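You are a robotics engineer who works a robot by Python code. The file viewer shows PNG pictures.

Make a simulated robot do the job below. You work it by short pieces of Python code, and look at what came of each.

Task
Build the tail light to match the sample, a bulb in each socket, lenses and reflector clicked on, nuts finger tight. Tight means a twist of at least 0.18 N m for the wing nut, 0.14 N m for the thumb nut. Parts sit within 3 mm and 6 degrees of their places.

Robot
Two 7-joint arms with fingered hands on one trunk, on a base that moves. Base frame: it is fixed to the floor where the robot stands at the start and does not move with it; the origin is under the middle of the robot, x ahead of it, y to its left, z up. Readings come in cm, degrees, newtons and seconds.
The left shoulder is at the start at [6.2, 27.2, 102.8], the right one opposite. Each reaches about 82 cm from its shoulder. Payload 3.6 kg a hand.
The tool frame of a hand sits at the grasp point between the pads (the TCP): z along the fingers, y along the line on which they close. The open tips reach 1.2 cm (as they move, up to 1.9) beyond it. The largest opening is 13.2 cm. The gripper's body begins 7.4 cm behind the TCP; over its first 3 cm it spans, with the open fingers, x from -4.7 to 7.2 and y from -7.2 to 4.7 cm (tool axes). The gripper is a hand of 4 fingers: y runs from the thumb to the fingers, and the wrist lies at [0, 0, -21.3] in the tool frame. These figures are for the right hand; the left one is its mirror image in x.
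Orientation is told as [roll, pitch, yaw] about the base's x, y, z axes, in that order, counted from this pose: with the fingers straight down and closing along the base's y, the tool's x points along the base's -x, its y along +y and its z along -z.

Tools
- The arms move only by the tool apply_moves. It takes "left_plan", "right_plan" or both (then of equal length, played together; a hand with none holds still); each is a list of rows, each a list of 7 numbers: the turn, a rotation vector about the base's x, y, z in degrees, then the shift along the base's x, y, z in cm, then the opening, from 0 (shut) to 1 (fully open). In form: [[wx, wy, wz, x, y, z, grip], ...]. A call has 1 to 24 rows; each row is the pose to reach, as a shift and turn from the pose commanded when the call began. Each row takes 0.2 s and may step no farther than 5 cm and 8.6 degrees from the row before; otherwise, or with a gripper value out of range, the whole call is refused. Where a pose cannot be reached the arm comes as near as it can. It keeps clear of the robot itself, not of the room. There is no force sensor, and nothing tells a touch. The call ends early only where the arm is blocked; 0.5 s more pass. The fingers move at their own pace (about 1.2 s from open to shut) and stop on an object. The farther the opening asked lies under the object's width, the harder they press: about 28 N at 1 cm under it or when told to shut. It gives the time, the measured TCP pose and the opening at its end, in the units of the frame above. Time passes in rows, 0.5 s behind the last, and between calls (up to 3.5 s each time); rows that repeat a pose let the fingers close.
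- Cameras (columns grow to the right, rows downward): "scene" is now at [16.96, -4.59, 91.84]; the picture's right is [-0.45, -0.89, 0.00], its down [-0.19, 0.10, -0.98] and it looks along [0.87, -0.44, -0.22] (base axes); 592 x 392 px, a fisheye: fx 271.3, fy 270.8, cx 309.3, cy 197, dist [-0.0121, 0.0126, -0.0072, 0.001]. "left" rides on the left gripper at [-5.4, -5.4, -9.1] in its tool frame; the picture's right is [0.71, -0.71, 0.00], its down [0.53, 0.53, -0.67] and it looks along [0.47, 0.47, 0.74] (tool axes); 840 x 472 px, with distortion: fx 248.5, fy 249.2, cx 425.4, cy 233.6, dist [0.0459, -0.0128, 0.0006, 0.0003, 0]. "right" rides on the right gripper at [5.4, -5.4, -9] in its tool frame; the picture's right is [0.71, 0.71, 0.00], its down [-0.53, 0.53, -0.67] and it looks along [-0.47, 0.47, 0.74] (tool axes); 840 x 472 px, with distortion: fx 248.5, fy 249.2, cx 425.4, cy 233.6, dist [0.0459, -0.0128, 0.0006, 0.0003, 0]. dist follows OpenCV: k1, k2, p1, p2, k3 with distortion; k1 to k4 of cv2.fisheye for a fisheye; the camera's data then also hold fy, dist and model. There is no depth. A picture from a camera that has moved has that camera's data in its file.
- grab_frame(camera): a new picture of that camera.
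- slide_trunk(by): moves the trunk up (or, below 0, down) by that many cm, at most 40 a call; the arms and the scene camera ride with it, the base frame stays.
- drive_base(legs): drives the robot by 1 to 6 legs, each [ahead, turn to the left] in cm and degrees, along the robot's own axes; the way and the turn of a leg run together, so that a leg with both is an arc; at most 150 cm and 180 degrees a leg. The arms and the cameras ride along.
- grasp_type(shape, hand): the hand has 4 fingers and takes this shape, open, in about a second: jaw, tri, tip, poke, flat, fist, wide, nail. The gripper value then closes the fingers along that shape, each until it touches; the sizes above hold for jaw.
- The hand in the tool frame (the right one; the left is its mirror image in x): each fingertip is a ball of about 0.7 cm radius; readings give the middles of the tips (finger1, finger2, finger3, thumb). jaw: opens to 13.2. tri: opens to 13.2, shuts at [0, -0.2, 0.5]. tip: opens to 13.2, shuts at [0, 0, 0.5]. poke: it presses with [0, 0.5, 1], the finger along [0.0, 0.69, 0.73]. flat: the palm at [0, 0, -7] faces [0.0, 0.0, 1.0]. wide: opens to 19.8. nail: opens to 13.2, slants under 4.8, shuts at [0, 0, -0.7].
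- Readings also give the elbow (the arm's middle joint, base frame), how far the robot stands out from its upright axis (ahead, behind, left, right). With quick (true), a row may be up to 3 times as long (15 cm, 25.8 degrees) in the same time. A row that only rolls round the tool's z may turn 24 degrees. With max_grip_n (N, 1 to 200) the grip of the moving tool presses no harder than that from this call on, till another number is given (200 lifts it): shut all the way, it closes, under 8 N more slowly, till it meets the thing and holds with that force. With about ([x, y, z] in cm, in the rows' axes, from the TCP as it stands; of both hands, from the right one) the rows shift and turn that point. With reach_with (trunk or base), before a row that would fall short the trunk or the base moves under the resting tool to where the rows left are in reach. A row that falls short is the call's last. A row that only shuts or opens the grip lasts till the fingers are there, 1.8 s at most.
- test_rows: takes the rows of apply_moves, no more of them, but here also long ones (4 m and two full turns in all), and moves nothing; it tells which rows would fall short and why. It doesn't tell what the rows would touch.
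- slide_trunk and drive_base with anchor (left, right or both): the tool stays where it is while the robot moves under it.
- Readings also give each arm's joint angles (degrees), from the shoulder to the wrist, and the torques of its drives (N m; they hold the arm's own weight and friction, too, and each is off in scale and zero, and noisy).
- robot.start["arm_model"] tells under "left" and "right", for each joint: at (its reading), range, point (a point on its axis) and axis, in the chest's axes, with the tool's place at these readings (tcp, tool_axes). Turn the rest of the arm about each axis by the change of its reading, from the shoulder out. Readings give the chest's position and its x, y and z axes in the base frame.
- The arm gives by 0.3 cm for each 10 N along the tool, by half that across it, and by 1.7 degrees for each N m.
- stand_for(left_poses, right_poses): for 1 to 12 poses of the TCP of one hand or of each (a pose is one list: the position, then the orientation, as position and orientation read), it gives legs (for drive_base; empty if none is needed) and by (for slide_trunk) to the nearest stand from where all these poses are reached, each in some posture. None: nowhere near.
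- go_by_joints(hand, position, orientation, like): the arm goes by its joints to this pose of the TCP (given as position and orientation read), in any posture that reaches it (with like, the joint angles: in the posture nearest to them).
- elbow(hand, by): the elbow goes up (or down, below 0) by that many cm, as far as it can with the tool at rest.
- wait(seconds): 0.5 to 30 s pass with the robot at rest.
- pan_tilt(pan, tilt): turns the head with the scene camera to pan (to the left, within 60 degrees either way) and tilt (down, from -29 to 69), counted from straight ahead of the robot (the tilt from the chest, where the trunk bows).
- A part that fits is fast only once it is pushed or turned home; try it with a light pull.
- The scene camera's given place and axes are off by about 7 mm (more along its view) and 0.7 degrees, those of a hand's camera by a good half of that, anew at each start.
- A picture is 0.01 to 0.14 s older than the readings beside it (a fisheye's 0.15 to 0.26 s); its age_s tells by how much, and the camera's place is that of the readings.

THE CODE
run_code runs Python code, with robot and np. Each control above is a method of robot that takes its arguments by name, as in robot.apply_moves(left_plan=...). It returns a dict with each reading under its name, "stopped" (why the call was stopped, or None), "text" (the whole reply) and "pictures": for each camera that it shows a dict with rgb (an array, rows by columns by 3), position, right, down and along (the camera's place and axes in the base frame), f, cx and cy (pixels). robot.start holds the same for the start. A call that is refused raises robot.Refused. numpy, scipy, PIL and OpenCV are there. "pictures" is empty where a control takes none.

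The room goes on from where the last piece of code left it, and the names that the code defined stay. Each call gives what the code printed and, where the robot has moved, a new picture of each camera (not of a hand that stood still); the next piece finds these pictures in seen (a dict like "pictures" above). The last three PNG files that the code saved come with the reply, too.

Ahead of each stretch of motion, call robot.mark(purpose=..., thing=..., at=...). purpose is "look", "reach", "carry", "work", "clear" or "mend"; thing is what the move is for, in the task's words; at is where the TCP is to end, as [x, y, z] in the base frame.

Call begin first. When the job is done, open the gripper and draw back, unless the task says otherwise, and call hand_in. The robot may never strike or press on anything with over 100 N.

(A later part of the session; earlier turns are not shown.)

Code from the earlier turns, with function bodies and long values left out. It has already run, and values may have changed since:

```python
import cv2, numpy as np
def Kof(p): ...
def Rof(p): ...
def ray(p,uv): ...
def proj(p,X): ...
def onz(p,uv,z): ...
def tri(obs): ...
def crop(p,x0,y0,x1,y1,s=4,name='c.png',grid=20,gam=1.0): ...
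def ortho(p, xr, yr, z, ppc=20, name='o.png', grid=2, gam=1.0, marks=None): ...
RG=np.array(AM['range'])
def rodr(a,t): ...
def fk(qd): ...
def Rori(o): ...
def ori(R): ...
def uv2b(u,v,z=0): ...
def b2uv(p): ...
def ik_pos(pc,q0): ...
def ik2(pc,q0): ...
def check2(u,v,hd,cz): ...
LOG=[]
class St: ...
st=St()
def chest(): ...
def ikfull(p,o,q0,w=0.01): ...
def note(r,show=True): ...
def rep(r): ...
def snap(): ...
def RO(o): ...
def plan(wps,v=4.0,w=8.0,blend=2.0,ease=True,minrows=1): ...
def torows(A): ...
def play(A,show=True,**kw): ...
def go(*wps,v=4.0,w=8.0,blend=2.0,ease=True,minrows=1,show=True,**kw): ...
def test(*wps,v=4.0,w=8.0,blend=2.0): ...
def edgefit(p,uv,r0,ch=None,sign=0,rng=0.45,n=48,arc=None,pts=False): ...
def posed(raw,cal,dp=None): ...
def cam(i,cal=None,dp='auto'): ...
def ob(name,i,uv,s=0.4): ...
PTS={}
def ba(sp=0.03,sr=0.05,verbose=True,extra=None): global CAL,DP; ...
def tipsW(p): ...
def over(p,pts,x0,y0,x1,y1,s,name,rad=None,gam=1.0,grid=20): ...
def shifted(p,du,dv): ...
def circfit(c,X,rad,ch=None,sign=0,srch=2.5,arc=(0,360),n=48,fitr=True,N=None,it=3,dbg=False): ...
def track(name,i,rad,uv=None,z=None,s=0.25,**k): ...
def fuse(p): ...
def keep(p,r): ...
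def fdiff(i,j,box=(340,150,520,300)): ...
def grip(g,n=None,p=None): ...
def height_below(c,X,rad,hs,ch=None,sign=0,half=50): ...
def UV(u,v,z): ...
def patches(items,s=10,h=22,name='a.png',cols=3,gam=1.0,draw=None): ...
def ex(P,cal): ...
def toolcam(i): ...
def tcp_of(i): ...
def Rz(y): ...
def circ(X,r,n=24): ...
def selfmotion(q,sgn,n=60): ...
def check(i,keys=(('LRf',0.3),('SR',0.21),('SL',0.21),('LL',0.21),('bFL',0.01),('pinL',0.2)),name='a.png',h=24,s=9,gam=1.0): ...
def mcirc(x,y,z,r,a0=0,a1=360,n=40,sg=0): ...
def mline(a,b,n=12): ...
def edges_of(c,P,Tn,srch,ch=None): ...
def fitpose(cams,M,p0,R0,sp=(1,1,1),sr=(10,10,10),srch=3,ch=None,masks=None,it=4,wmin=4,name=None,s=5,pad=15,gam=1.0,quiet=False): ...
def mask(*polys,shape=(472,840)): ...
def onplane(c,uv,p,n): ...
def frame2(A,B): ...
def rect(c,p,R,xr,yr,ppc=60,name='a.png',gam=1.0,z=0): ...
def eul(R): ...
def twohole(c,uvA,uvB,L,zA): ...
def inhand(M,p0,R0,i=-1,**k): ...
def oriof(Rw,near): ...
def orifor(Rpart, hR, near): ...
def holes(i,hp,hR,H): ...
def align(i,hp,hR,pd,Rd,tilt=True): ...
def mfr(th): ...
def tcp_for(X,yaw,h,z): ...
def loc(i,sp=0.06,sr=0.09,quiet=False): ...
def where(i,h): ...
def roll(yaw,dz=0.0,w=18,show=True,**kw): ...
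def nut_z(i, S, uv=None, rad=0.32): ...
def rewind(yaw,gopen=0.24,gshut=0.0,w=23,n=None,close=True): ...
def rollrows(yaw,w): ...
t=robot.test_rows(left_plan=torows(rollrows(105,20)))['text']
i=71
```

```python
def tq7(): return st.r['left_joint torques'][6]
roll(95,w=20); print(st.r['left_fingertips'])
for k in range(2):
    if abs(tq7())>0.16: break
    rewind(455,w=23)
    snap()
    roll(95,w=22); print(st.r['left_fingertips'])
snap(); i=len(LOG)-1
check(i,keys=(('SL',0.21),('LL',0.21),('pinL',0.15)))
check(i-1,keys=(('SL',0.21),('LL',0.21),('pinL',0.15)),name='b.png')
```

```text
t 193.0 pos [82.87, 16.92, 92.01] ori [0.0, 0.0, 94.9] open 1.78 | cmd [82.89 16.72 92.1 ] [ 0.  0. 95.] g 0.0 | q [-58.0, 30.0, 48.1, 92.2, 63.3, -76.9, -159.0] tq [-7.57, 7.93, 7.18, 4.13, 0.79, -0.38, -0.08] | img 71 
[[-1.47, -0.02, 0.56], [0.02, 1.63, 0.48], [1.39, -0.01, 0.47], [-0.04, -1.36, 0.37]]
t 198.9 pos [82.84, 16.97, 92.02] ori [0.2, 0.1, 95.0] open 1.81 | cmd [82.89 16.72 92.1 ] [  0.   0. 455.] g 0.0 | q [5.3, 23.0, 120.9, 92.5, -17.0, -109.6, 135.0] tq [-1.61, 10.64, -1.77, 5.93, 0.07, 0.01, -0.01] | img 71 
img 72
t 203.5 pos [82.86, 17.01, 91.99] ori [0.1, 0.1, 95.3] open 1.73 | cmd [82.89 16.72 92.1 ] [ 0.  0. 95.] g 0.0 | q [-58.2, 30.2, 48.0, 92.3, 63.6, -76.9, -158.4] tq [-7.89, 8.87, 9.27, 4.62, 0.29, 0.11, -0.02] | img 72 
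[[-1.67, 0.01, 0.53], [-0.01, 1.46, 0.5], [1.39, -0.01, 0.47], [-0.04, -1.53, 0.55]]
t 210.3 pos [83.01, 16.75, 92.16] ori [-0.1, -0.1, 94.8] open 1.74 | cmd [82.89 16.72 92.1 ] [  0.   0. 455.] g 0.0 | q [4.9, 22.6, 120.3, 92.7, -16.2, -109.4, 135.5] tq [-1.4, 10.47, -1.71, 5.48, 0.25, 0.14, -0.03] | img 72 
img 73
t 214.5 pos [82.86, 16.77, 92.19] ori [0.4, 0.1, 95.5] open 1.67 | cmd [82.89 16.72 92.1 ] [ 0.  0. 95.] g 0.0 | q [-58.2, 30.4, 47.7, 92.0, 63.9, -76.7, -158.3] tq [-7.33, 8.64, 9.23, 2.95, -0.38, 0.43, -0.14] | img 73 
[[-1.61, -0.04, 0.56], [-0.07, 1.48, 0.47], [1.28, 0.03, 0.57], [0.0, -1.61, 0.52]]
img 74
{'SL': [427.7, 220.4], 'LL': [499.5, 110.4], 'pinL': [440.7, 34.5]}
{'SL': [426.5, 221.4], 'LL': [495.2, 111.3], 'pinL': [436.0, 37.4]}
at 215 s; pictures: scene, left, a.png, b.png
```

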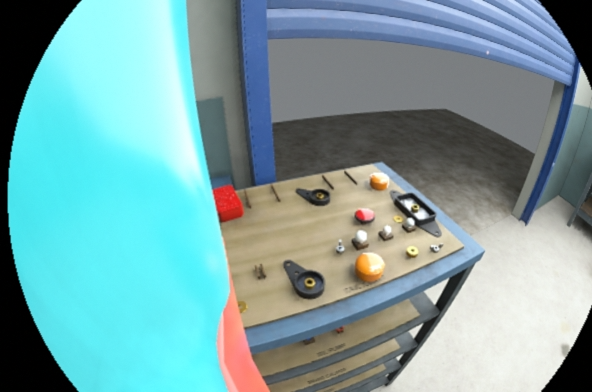

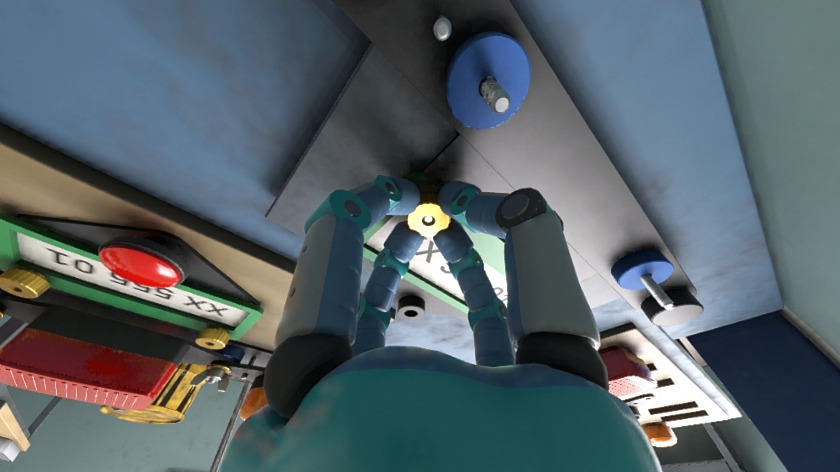

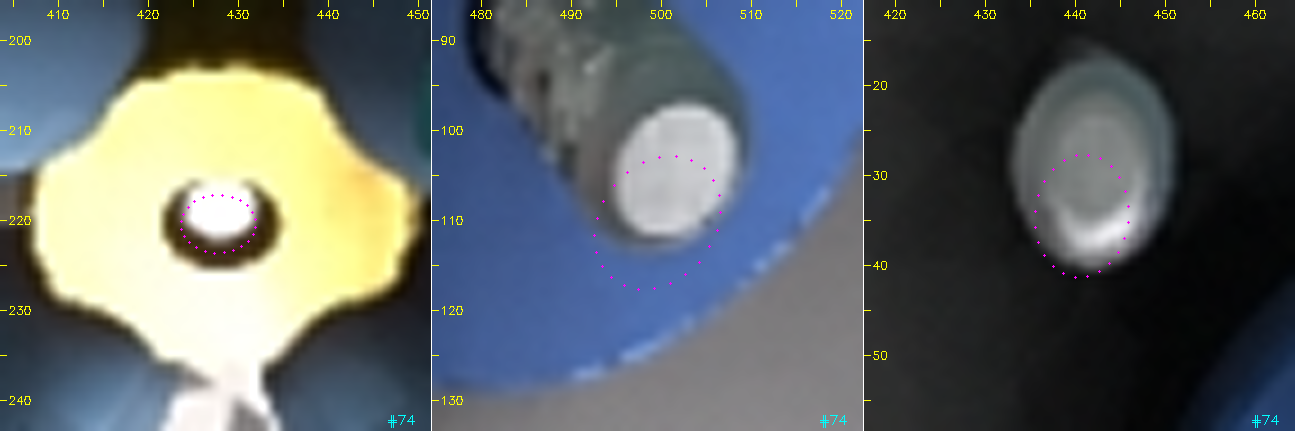

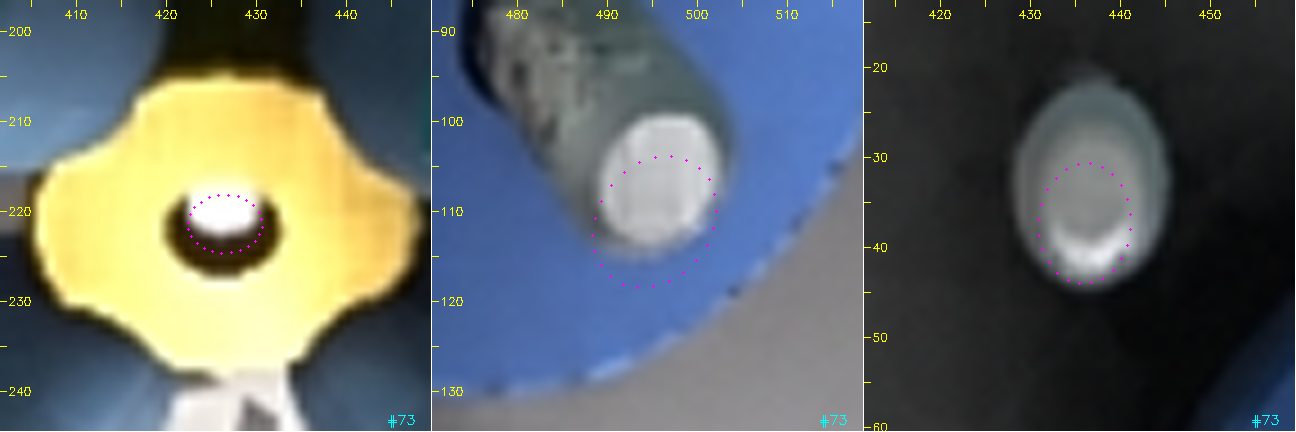

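```python
def depth(i,sgn=-1):
    tc=toolcam(i); Xn,r_,e=circfit(tc,[0,0,0.2],0.32,sign=1,srch=5,arc=(-45,135)); return proj(tc,Xn)[0]
def rewind2(yaw,p,gopen=0.24,gshut=0.0,w=23,n=None):
    A=[np.r_[st.p,st.o,gopen]]; d=yaw-st.o[2]; s0=np.sign(d)*8.0
    A.append(np.r_[p,st.o[:2],st.o[2]+s0,gopen]); d-=s0
    k=int(np.ceil(abs(d)/w+0.5)); wt=np.ones(k); wt[-1]=0.5; t=np.cumsum(wt)/wt.sum()
    A+=[np.r_[p,st.o[:2],st.o[2]+s0+d*x,gopen] for x in t]
    A.append(np.r_[A[-1][:6],gshut])
    return play(A,**({} if n is None else {'max_grip_n':n}))
rewind2(275,np.array([82.87,16.76,91.99]),n=18); print(st.r['left_fingertips']); snap()
for y in (235,195,155):
    roll(y,w=14); print(st.r['left_fingertips']); snap()
    if tq7()<-0.27: break
n=len(LOG); patches([(j,(428,222)) for j in range(75,n)],h=26,s=7,cols=4)
```

```text
t 218.8 pos [82.8, 16.79, 92.05] ori [0.2, -0.1, -85.0] open 1.6 | cmd [82.87 16.76 91.99] [  0.   0. 275.] g 0.0 | q [-33.1, 15.9, 77.3, 93.1, 35.7, -101.4, 0.6] tq [-5.56, 9.55, 5.36, 5.67, -0.02, 0.31, -0.06] | img 74 
[[-1.39, -0.02, 0.52], [-0.05, 1.45, 0.54], [1.58, 0.03, 0.46], [-0.03, -1.54, 0.62]]
img 75
t 220.1 pos [82.64, 16.81, 92.12] ori [-0.1, 0.0, -124.6] open 1.6 | cmd [82.87 16.76 91.99] [  0.   0. 235.] g 0.0 | q [-40.0, 17.9, 69.3, 93.0, 43.4, -96.2, -32.7] tq [-5.34, 12.07, 7.02, 7.17, 0.16, 1.47, -0.3] | img 75 
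[[-1.22, -0.06, 0.42], [0.04, 1.54, 0.45], [1.58, 0.03, 0.46], [0.07, -1.17, 0.49]]
img 76
at 220 s; pictures: scene, left, a.png
```

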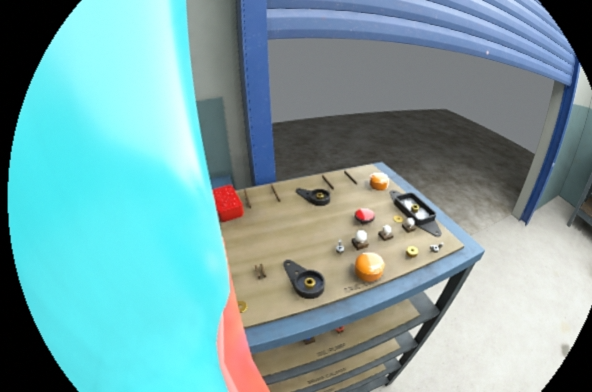

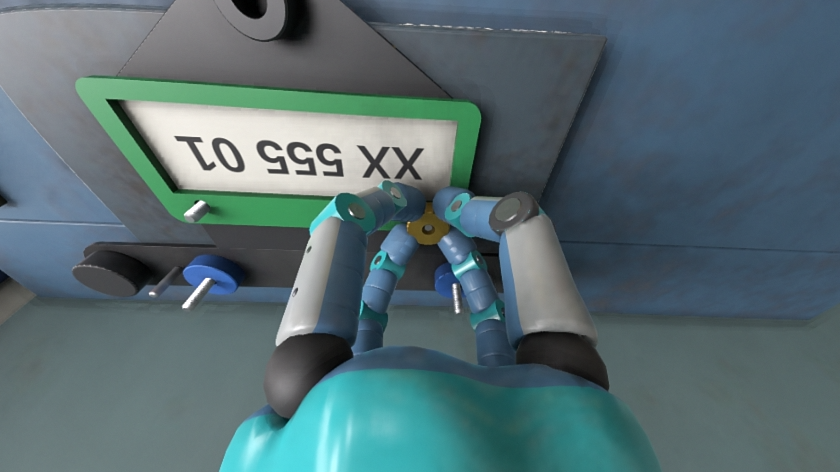

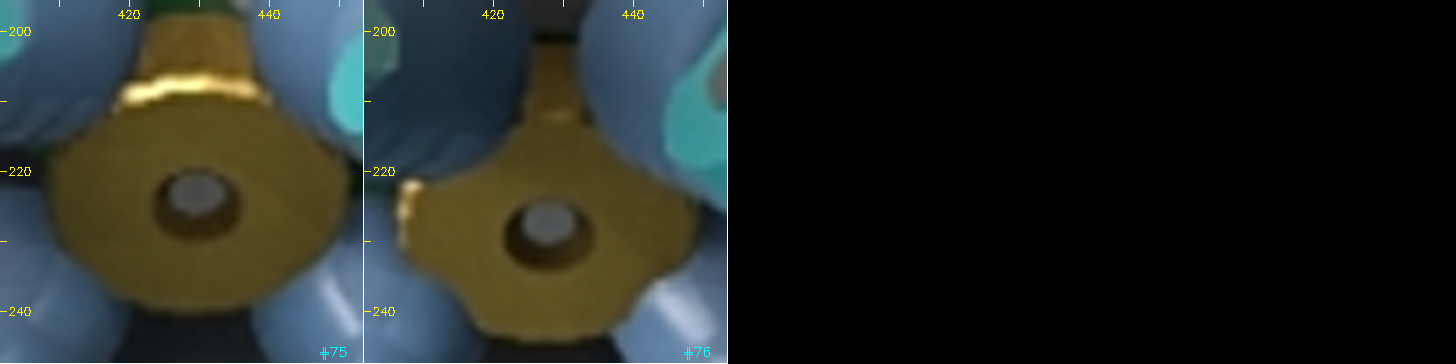

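```python
S=seen['scene']
X=onz(cam(0),(265,73),90.01)[0]; print(X, onz(S,(412,248.5),90.01)[0], proj(S,PTS['tn1']))
patches([(0,(265,73))],h=40,s=8,cols=1)
crop(S,330,190,470,280,8,'b.png',grid=10)
```

```text
[ 59.52 -47.22  90.01] [ 59.99 -47.42  90.01] [[340.95 222.5 ]]
at 220 s; pictures: a.png, b.png
```

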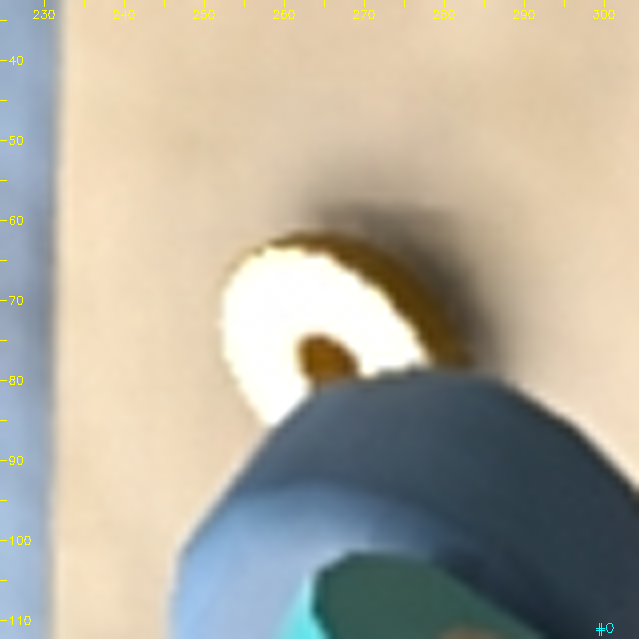

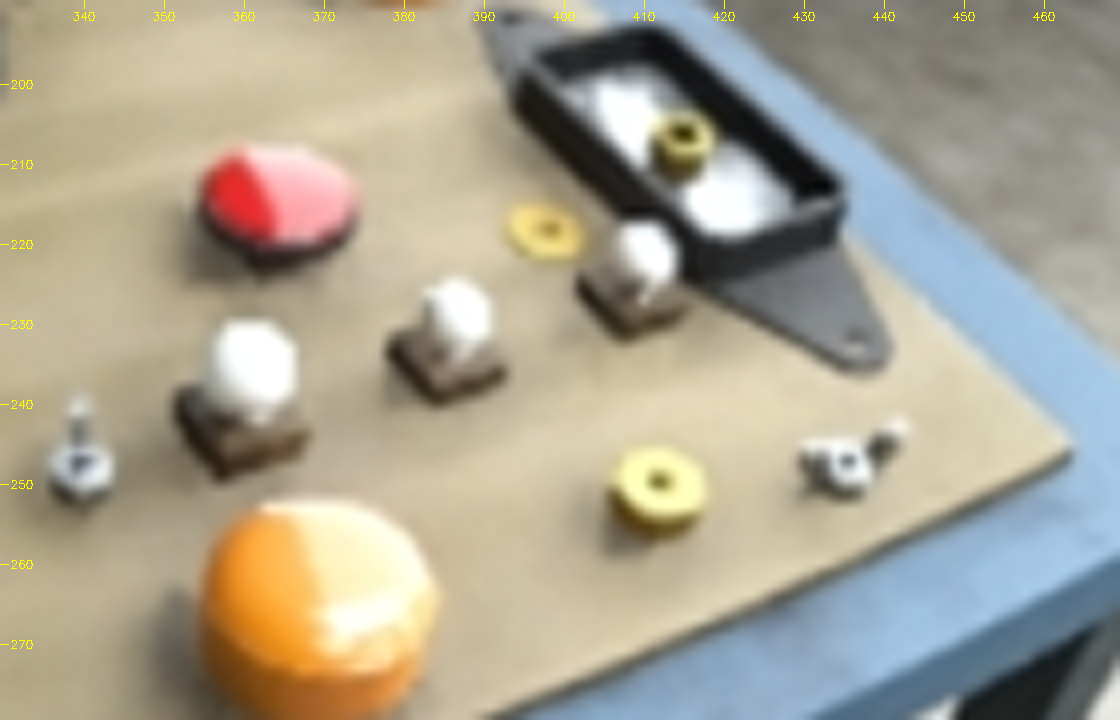

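```python
PTS['tn2']=onz(cam(0),(265.5,78),90.01)[0]; ob('tn2',0,(265.5,78),0.8); print(PTS['tn2'])
robot.mark(purpose='clear',thing='thumb nut',at=[82.8,16.5,96])
grip(0.26)
robot.mark(purpose='reach',thing='thumb nut',at=[59.9,-47.3,90.1])
W=[([82.87,16.76,95],235,0.26),([80,8,97],234,0.28),([72,-20,97],230,0.28),([62.5,-43.5,96],228,0.28),([PTS['tn2'][0],PTS['tn2'][1],92.6],228,0.28)]
test(*W); go(*W)
snap(); i=len(LOG)-1
X=track('tn2',i,0.32,sign=1,srch=5)
patches([(i,proj(cam(i),X)[0],np.r_[circ(X,0.32),circ(X,1.085)])],h=45,s=8,cols=1)
```

```text
[ 59.63 -47.58  90.01]
t 221.5 pos [82.85, 16.82, 92.08] ori [0.0, 0.1, -124.9] open 3.42 | cmd [82.87 16.76 91.99] [  0.   0. 235.] g 0.26 | q [-40.0, 18.2, 69.3, 92.9, 43.4, -96.1, -32.9] tq [-6.56, 9.1, 6.4, 5.02, -0.01, 0.0, -0.01] | img 76 
[[-2.41, 0.01, 0.4], [0.03, 2.35, 0.47], [2.39, 0.02, 0.5], [0.04, -2.37, 0.56]]
20 every row is in reach
left fingertips at the last pose, as now bent (base frame): [[58.0, -49.3, 92.1], [61.4, -49.1, 92.1], [61.2, -45.7, 92.1], [57.9, -45.9, 92.0]]
t 226.0 pos [59.71, -47.56, 92.73] ori [-0.1, 0.2, -132.1] open 3.58 | cmd [ 59.63 -47.58  92.6 ] [  0.   0. 228.] g 0.28 | q [28.5, 31.6, -31.9, 92.0, 42.0, -98.8, 68.3] tq [8.87, 4.92, 6.25, 4.67, -0.06, 0.15, -0.07] | img 76 
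img 77
tn2 77 [428.58 196.18] [ 59.61 -47.57  90.01] r 0.330 e 0.09
at 226 s; pictures: scene, left, a.png
```

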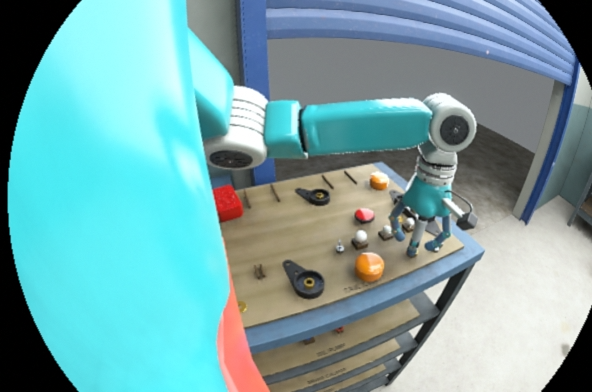

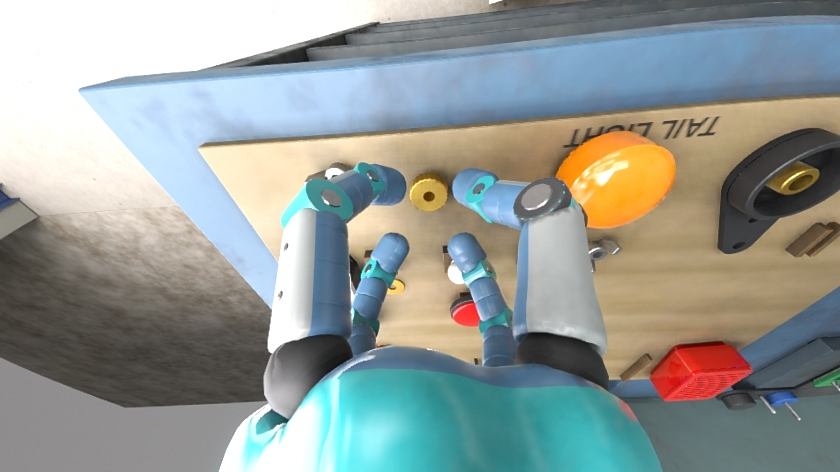

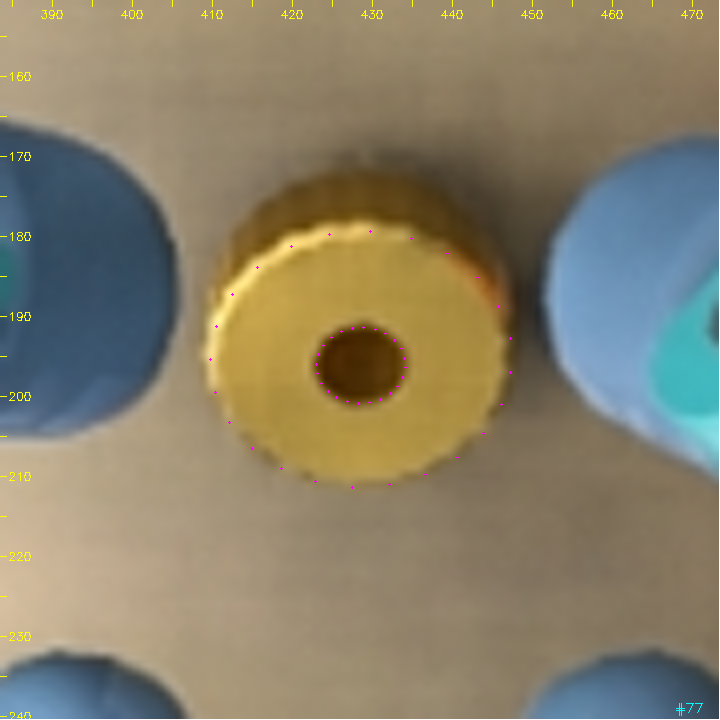

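```python
go(([59.57,-47.58,90.08],228,0.26),v=1.0)
grip(0.0,10)
snap(); i=len(LOG)-1
tc=toolcam(i); T_,Rt=tcp_of(i); zt=T_[2]-90.01
HN,r_,e=circfit(tc,[0,0,zt],0.32,sign=1,srch=4); print(HN,r_,e)
if 1.5<st.r['left_opening']<2.2 and np.hypot(*HN[:2])<0.3:
    robot.mark(purpose='carry',thing='thumb nut',at=[84.42,5.37,93.0])
    P=tcp_for(PTS['SR'],390,HN,94.8)+[0.06,-0.03,0]
    W=[([59.7,-47.5,93.5],232,0),([63,-42,96.3],250,0),([82,-1,96.5],372,0),(P,390,0)]
    test(*W); go(*W,v=4,w=8.2)
    snap(); i=len(LOG)-1
    check(i,keys=(('SR',0.21),('SL',0.21),('LL',0.21),('LR',0.21),('boss',0.53),('pinR',0.15)))
```

```text
t 227.8 pos [59.62, -47.55, 90.14] ori [0.0, 0.1, -132.0] open 3.4 | cmd [ 59.57 -47.58  90.08] [  0.   0. 228.] g 0.26 | q [27.4, 30.4, -33.1, 88.5, 40.3, -95.0, 67.0] tq [8.5, 5.07, 6.28, 5.65, 0.11, -0.01, -0.07] | img 77 
t 229.3 pos [59.67, -47.49, 90.15] ori [0.0, 0.1, -132.0] open 1.44 | cmd [ 59.57 -47.58  90.08] [  0.   0. 228.] g 0.0 | q [27.3, 30.5, -33.1, 88.7, 40.3, -95.0, 67.0] tq [8.71, 4.99, 5.85, 5.06, 0.01, 0.01, -0.02] | img 77 
[[-1.53, -0.06, 0.49], [0.06, 1.67, 0.6], [1.53, 0.06, 0.58], [-0.02, -1.18, 0.48]]
img 78
[-0.    0.27  0.1 ] 0.33203671889853303 0.056493799026176586
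at 229 s; pictures: scene, left
```

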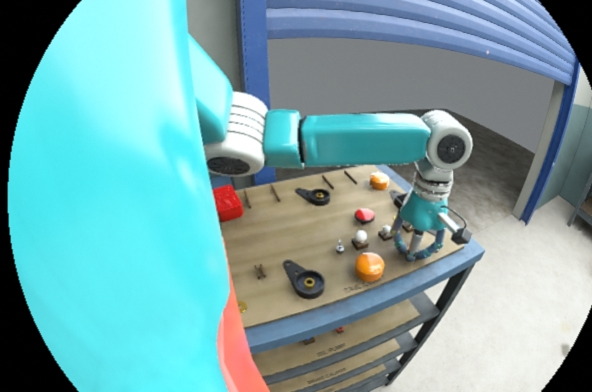

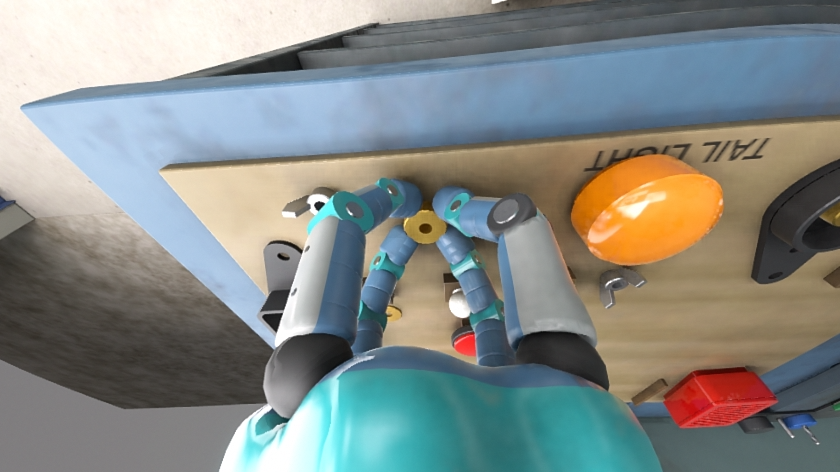

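```python
patches([(78,(428,222))],h=40,s=8,cols=1,name='b.png')
robot.mark(purpose='carry',thing='thumb nut',at=[84.42,5.37,93.0])
P=tcp_for(PTS['SR'],390,HN,94.8)+[0.06,-0.03,0]
W=[([59.7,-47.5,93.5],232,0),([63,-42,96.3],250,0),([82,-1,96.5],372,0),(P,390,0)]
test(*W); go(*W,v=4,w=8.2)
snap(); i=len(LOG)-1
check(i,keys=(('SR',0.21),('SL',0.21),('LL',0.21),('LR',0.21),('boss',0.53),('pinR',0.15)))
```

```text
22 every row is in reach
left fingertips at the last pose, as now bent (base frame): [[85.9, 5.9, 94.3], [83.8, 6.6, 94.2], [83.3, 4.4, 94.3], [85.2, 4.1, 94.3]]
t 234.9 pos [84.67, 5.2, 94.82] ori [0.1, -0.3, 29.9] open 1.45 | cmd [84.62  5.11 94.8 ] [  0.   0. 390.] g 0.0 | q [-46.9, 32.2, 48.1, 104.6, 55.0, -91.0, 152.6] tq [-5.22, 8.63, 7.61, 4.24, -0.01, 0.08, -0.03] | img 78 
img 79
{'SR': [426.1, 197.1], 'SL': [275.2, 249.9], 'LL': [151.8, 213.6], 'LR': [422.8, 86.6], 'boss': [401.2, 288.4], 'pinR': [482.9, 51.2]}
at 235 s; pictures: scene, left, b.png, a.png
```

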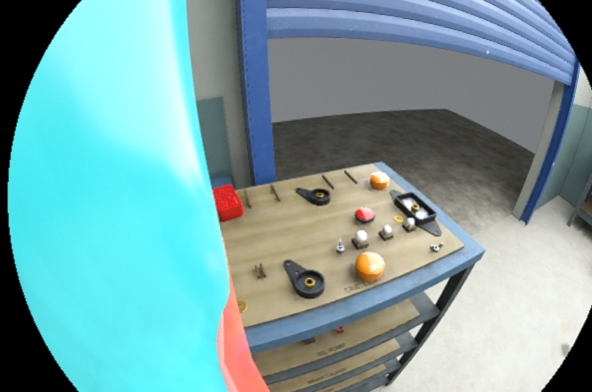

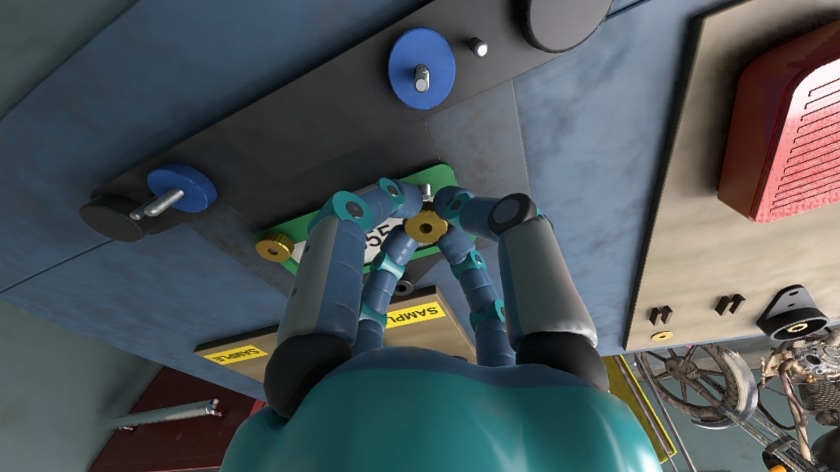

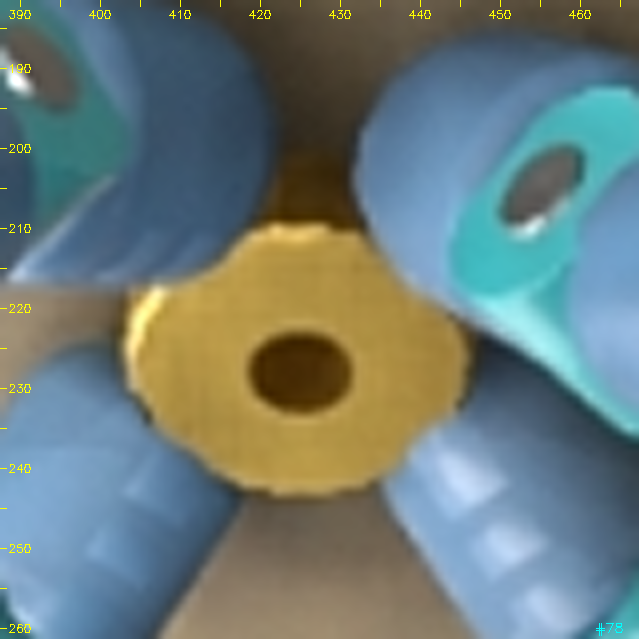

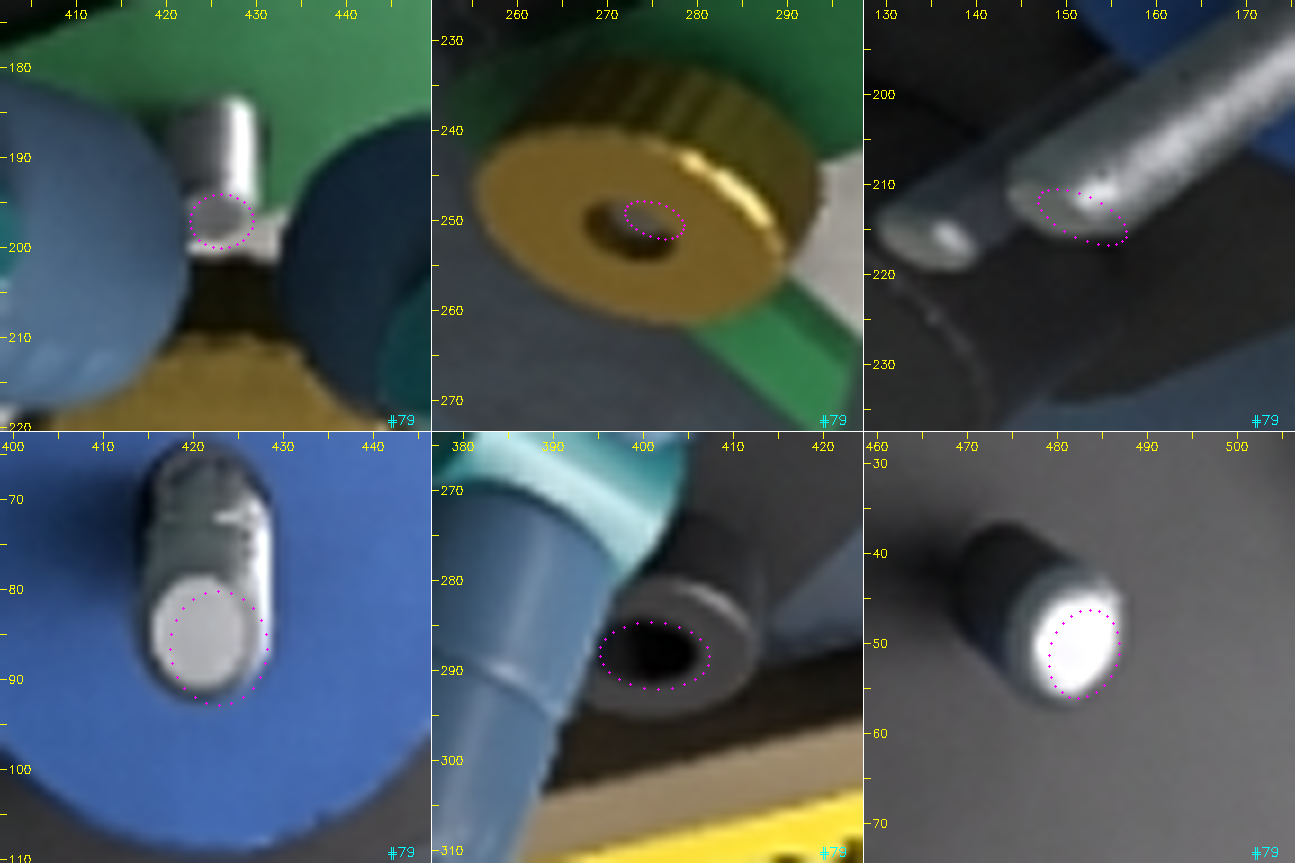

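```python
i=79
ob('SR',i,(425.5,196.5),0.3); ob('LR',i,(420.9,84.8),0.3); ob('pinR',i,(482.1,50.2),0.5); ob('LL',i,(149.2,212.8),0.7); loc(i)
HN,r_,e=circfit(toolcam(i),HN,0.32,sign=1,srch=4); print(HN,r_)
B=where(i,HN+[0,0,1.17]); d=PTS['SR']-B; print(B,d)
go((st.p+[d[0],d[1],d[2]+0.17],390,0),v=0.7)
snap(); i=len(LOG)-1
check(i,keys=(('LR',0.21),('pinR',0.15),('LL',0.21),('SR',0.21)))
```

```text
loc 79 [-0.07 -0.04 -0.02  0.01 -0.01 -0.02] res [0.5 0.3 0.8 0.4] tcp [84.56  5.12 94.78]
[0.   0.26 0.1 ] 0.32739790221989323
[84.44  5.35 93.51] [-0.02  0.02 -1.75]
t 236.2 pos [84.59, 5.14, 93.21] ori [0.1, -0.3, 29.9] open 1.51 | cmd [84.6   5.13 93.22] [  0.   0. 390.] g 0.0 | q [-45.9, 31.4, 46.7, 102.8, 53.6, -89.2, 151.7] tq [-5.14, 8.67, 7.55, 4.39, -0.02, 0.05, -0.02] | img 79 
img 80
{'LR': [420.8, 96.1], 'pinR': [489.5, 55.8], 'LL': [123.6, 232.1], 'SR': [425.1, 212.5]}
at 236 s; pictures: scene, left, a.png
```

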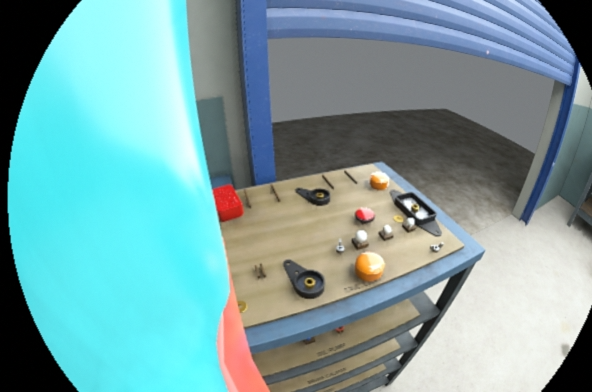

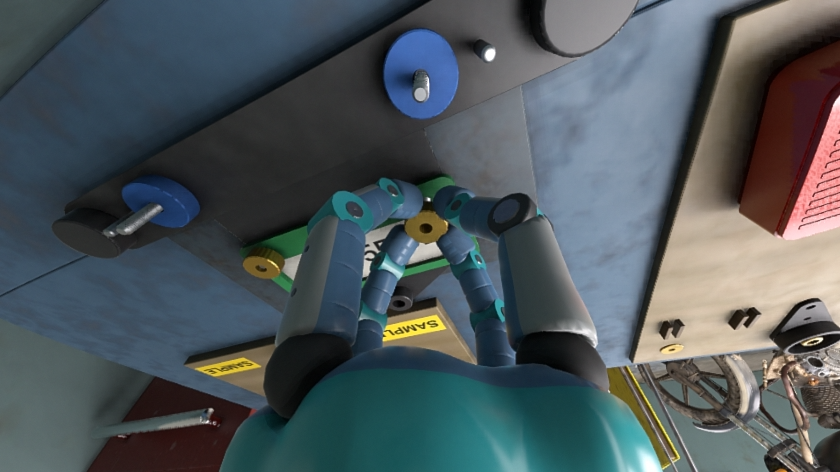

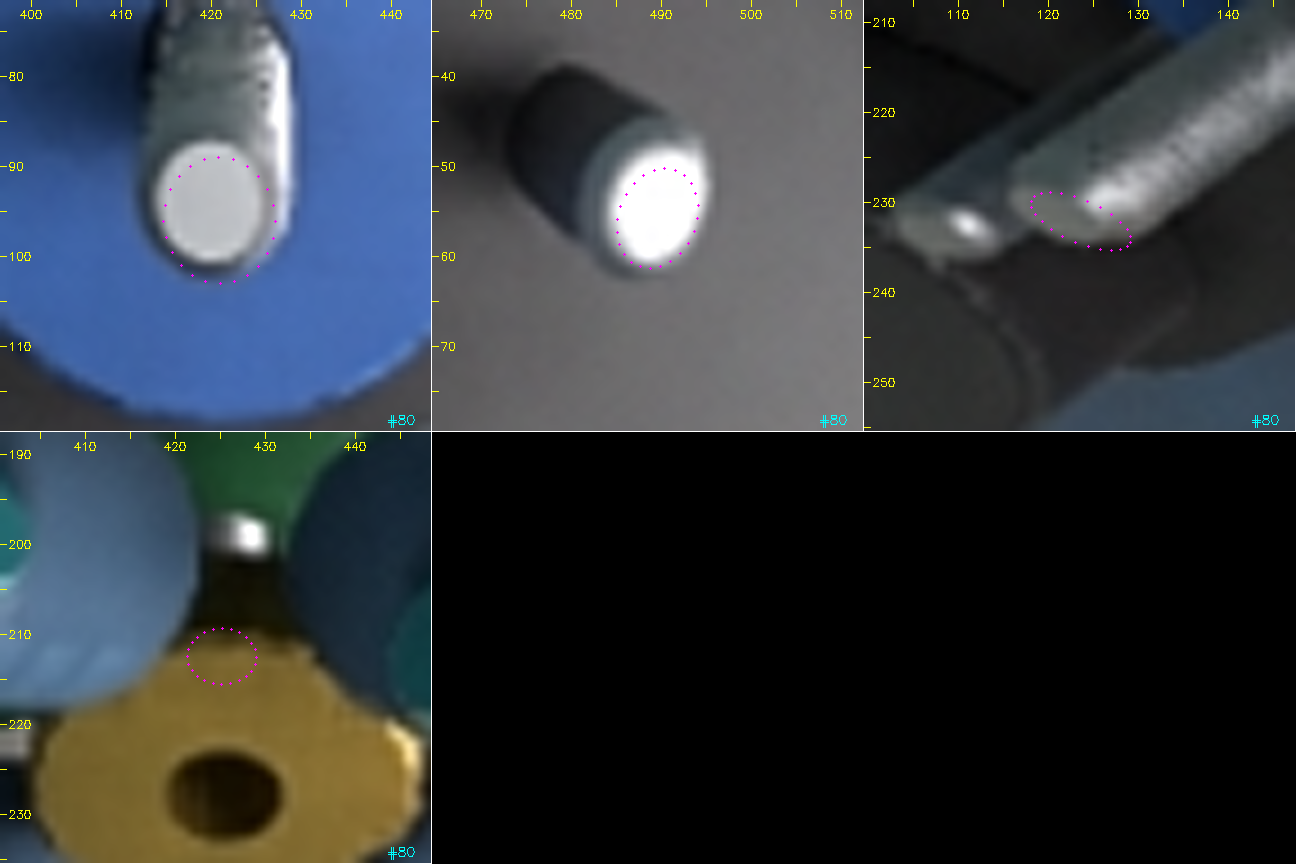

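```python
i=80
ob('LR',i,(420.0,94.0),0.3); ob('pinR',i,(489.5,54.4),0.5); ob('LL',i,(121.8,231.2),0.7); loc(i)
HN,r_,e=circfit(toolcam(i),HN,0.32,sign=1,srch=4); B=where(i,HN+[0,0,1.17]); d=PTS['SR']-B; print(HN,B,d)
assert np.hypot(*d[:2])<0.1
robot.mark(purpose='work',thing='thumb nut',at=[84.42,5.37,92.0])
go((st.p+[d[0],d[1],-0.1],390,0),(st.p+[d[0],d[1],d[2]-0.72],390,0),v=0.2,blend=0)
snap(); i=len(LOG)-1
Xn,r_,e=circfit(toolcam(i),HN,0.32,sign=1,srch=4); print(Xn)
check(i,keys=(('LR',0.21),('pinR',0.15),('SR',0.21)))
```

```text
loc 80 [-0.06 -0.01 -0.01  0.   -0.01 -0.04] res [0.3 0.1 0.7] tcp [84.52  5.11 93.21]
[0.   0.26 0.1 ] [84.39  5.34 91.94] [ 0.03  0.04 -0.19]
t 237.9 pos [84.66, 5.24, 92.36] ori [-0.1, 0.1, 30.0] open 1.54 | cmd [84.63  5.17 92.31] [  0.   0. 390.] g 0.0 | q [-45.4, 30.9, 46.2, 101.4, 53.3, -88.1, 150.7] tq [-5.16, 8.47, 7.04, 4.49, 0.0, 0.41, -0.09] | img 80 
img 81
[0.02 0.24 0.1 ]
{'LR': [424.0, 103.8], 'pinR': [497.8, 60.1], 'SR': [427.0, 222.5]}
at 238 s; pictures: scene, left, a.png
```

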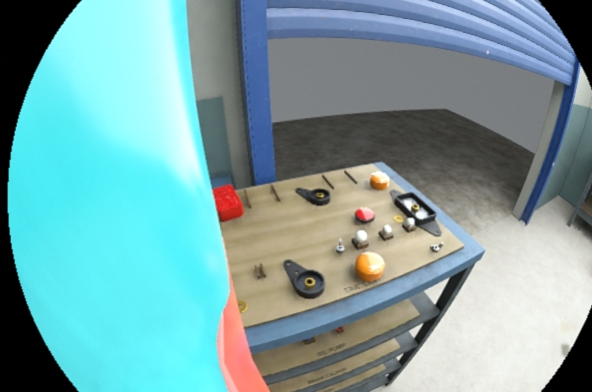

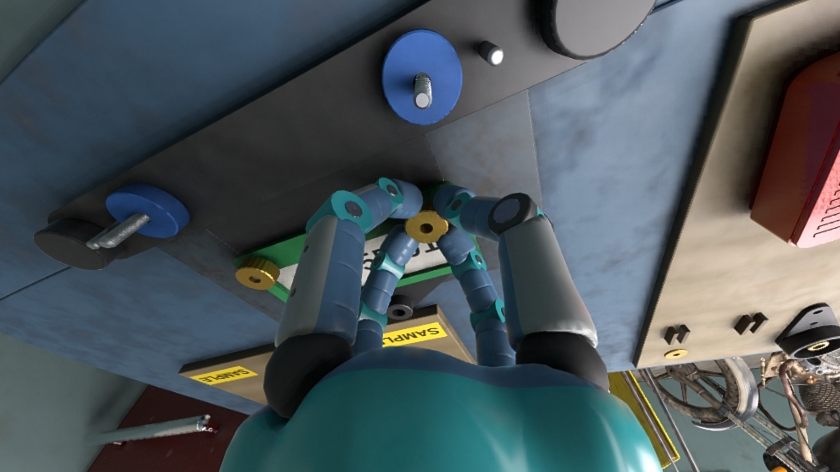

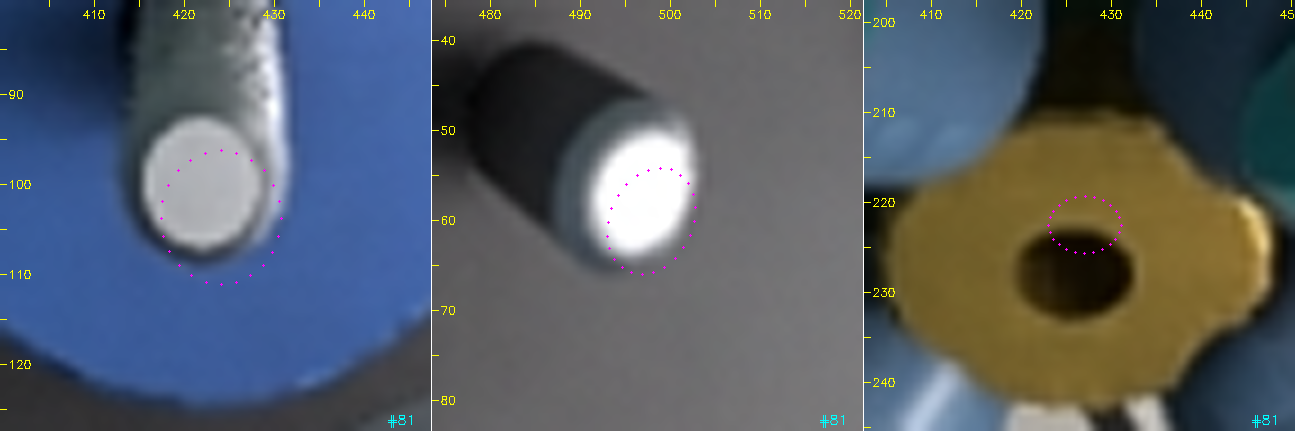

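```python
i=81
ob('LR',i,(422.0,99.8),0.3); ob('pinR',i,(496.7,56.8),0.5); loc(i); HN=Xn
print(nut_z(i,PTS['SR']))
def arc_rows(yaw,h,dz,w):
    d=yaw-st.o[2]; n=int(np.ceil(abs(d)/w))+1; wt=np.ones(n); wt[0]=0.4; wt[-1]=0.45; t=np.cumsum(wt)/wt.sum()
    hh=np.array([h[0],h[1],0]); C=st.p+Rz(st.o[2])@hh
    return [np.r_[C-Rz(st.o[2]+d*x)@hh+[0,0,dz*min(1,4*x)],st.o[:2],st.o[2]+d*x,st.g] for x in t]
A=arc_rows(90,HN,-0.15,18)
try:
    play(A)
    print(st.r['left_fingertips'])
except robot.Refused as e: print('refused',e)
```

```text
loc 81 [-0.11 -0.03  0.02  0.   -0.02 -0.04] res [0.3 0.7] tcp [84.51  5.19 92.39]
(array([84.42,  5.37, 92.34]), np.float64(0.332), np.float64(0.329))
t 242.0 pos [84.71, 5.35, 92.31] ori [0.1, -0.1, 90.2] open 1.57 | cmd [84.73  5.38 92.16] [ 0.  0. 90.] g 0.0 | q [-57.9, 46.6, 32.4, 100.1, 67.2, -69.4, -138.7] tq [-5.71, 8.15, 8.16, 2.38, -0.23, 0.15, -0.01] | img 81 
[[-1.52, 0.01, 0.39], [0.0, 1.73, 0.48], [1.55, -0.01, 0.42], [0.02, -1.32, 0.51]]
at 242 s; pictures: scene, left
```

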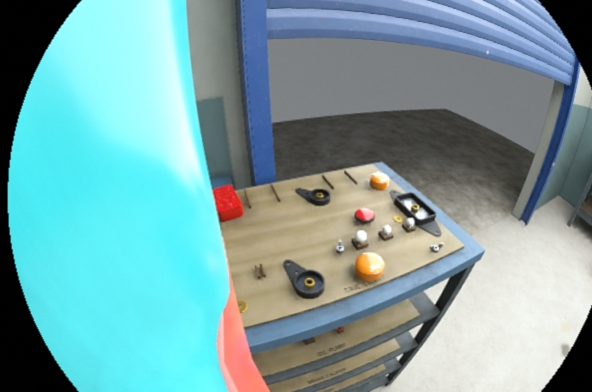

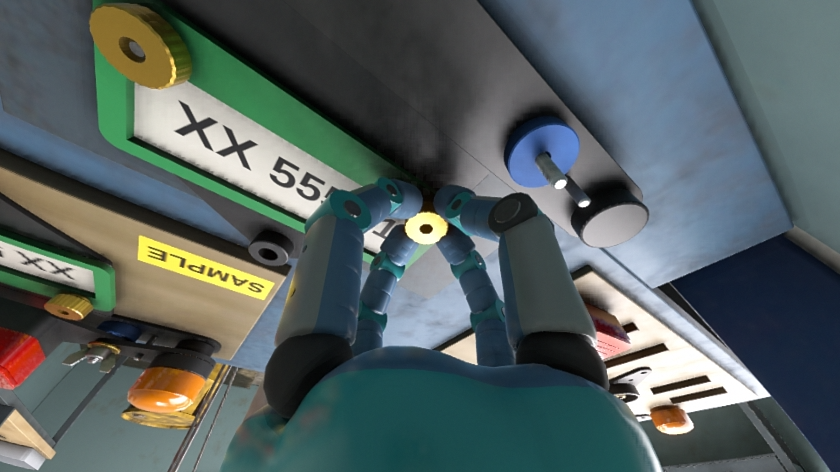

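```python
rewind2(440,np.array([84.47,5.35,92.17]),n=10); print(st.r['left_fingertips'],st.r['left_elbow'])
snap(); i=len(LOG)-1
check(i,keys=(('LR',0.21),('pinR',0.15),('SR',0.21),('SL',0.21),('LL',0.21),('boss',0.45)))
```

```text
t 248.8 pos [84.48, 5.48, 92.3] ori [0.0, 0.1, 80.0] open 1.52 | cmd [84.47  5.35 92.17] [  0.   0. 440.] g 0.0 | q [5.9, 12.4, 99.5, 102.5, -8.1, -113.8, 142.7] tq [-1.44, 10.35, 0.3, 7.82, -0.35, -0.01, -0.07] | img 81 
[[-1.55, 0.01, 0.53], [0.04, 1.47, 0.49], [1.36, 0.04, 0.54], [0.05, -1.42, 0.69]] [59.85, -6.79, 104.87]
img 82
Traceback (most recent call last):
  File "code135", line 3, in <module>
    check(i,keys=(('LR',0.21),('pinR',0.15),('SR',0.21),('SL',0.21),('LL',0.21),('boss',0.45)))
    ~~~~~^^^^^^^^^^^^^^^^^^^^^^^^^^^^^^^^^^^^^^^^^^^^^^^^^^^^^^^^^^^^^^^^^^^^^^^^^^^^^^^^^^^^^^
  File "code47", line 6, in check
    i%=len(LOG); patches([(i,proj(cam(i),PTS[k])[0],circ(PTS[k],rr)) for k,rr in keys],name=name,h=h,s=s,gam=gam); print({k:proj(cam(i),PTS[k])[0].round(1).tolist() for k,_ in keys})
                 ~~~~~~~^^^^^^^^^^^^^^^^^^^^^^^^^^^^^^^^^^^^^^^^^^^^^^^^^^^^^^^^^^^^^^^^^^^^^^^^^^^^^^^^^^^^^^^^^
  File "code39", line 8, in patches
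    im=cv2.resize(np.ascontiguousarray(im),None,fx=s,fy=s,interpolation=cv2.INTER_CUBIC)
cv2.error: OpenCV(4.12.0) /io/opencv/modules/imgproc/src/resize.cpp:4208: error: (-215:Assertion failed) !ssize.empty() in function 'resize'
at 249 s; pictures: scene, left
```

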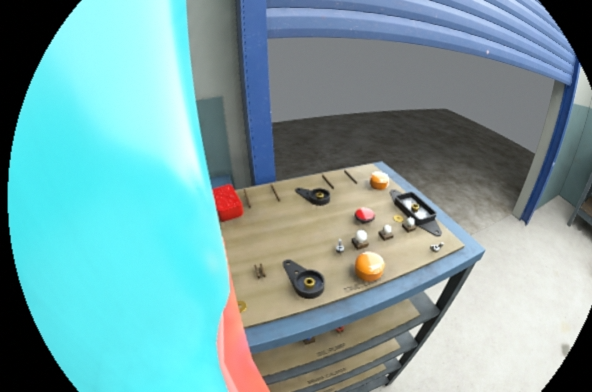

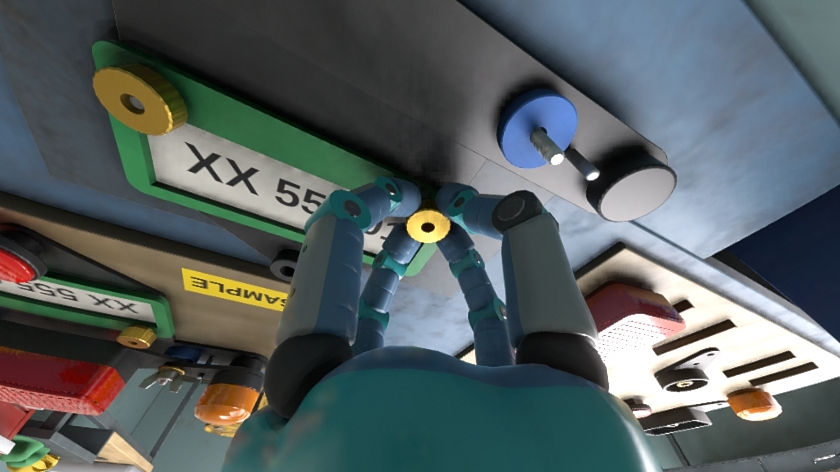

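```python
def check(i,keys,name='a.png',h=24,s=9,gam=1.0):
    i%=len(LOG); K=[(k,rr) for k,rr in keys if (lambda u:0<=u[0]<840 and 0<=u[1]<472)(proj(cam(i),PTS[k])[0])]
    patches([(i,proj(cam(i),PTS[k])[0],circ(PTS[k],rr)) for k,rr in K],name=name,h=h,s=s,gam=gam); print({k:proj(cam(i),PTS[k])[0].round(1).tolist() for k,_ in K})
roll(72,w=22); print(st.r['left_fingertips'])
rewind2(440,np.array([84.47,5.35,92.12])); print(st.r['left_fingertips'])
snap(); i=len(LOG)-1
patches([(82,(428,224)),(i,(428,224)),(71,(428,224))],h=26,s=8,cols=3)
```

```text
t 252.9 pos [84.52, 5.38, 92.14] ori [0.2, 0.2, 71.8] open 1.51 | cmd [84.47  5.35 92.17] [ 0.  0. 72.] g 0.0 | q [-58.5, 46.6, 32.1, 100.5, 67.4, -68.7, -156.7] tq [-7.54, 9.13, 9.82, 1.54, -0.64, -0.29, -0.09] | img 82 
[[-1.56, -0.01, 0.48], [0.04, 1.47, 0.49], [1.36, 0.04, 0.54], [0.05, -1.42, 0.69]]
t 259.0 pos [84.55, 5.43, 92.12] ori [0.0, 0.1, 80.1] open 1.81 | cmd [84.47  5.35 92.12] [  0.   0. 440.] g 0.0 | q [6.0, 12.6, 99.8, 102.2, -8.4, -113.6, 142.4] tq [-0.32, 9.39, -0.34, 6.38, -0.15, 0.27, -0.02] | img 82 
[[-1.56, -0.01, 0.48], [0.04, 1.47, 0.49], [1.48, 0.02, 0.45], [0.04, -1.39, 0.45]]
img 83
at 259 s; pictures: scene, a.png
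```

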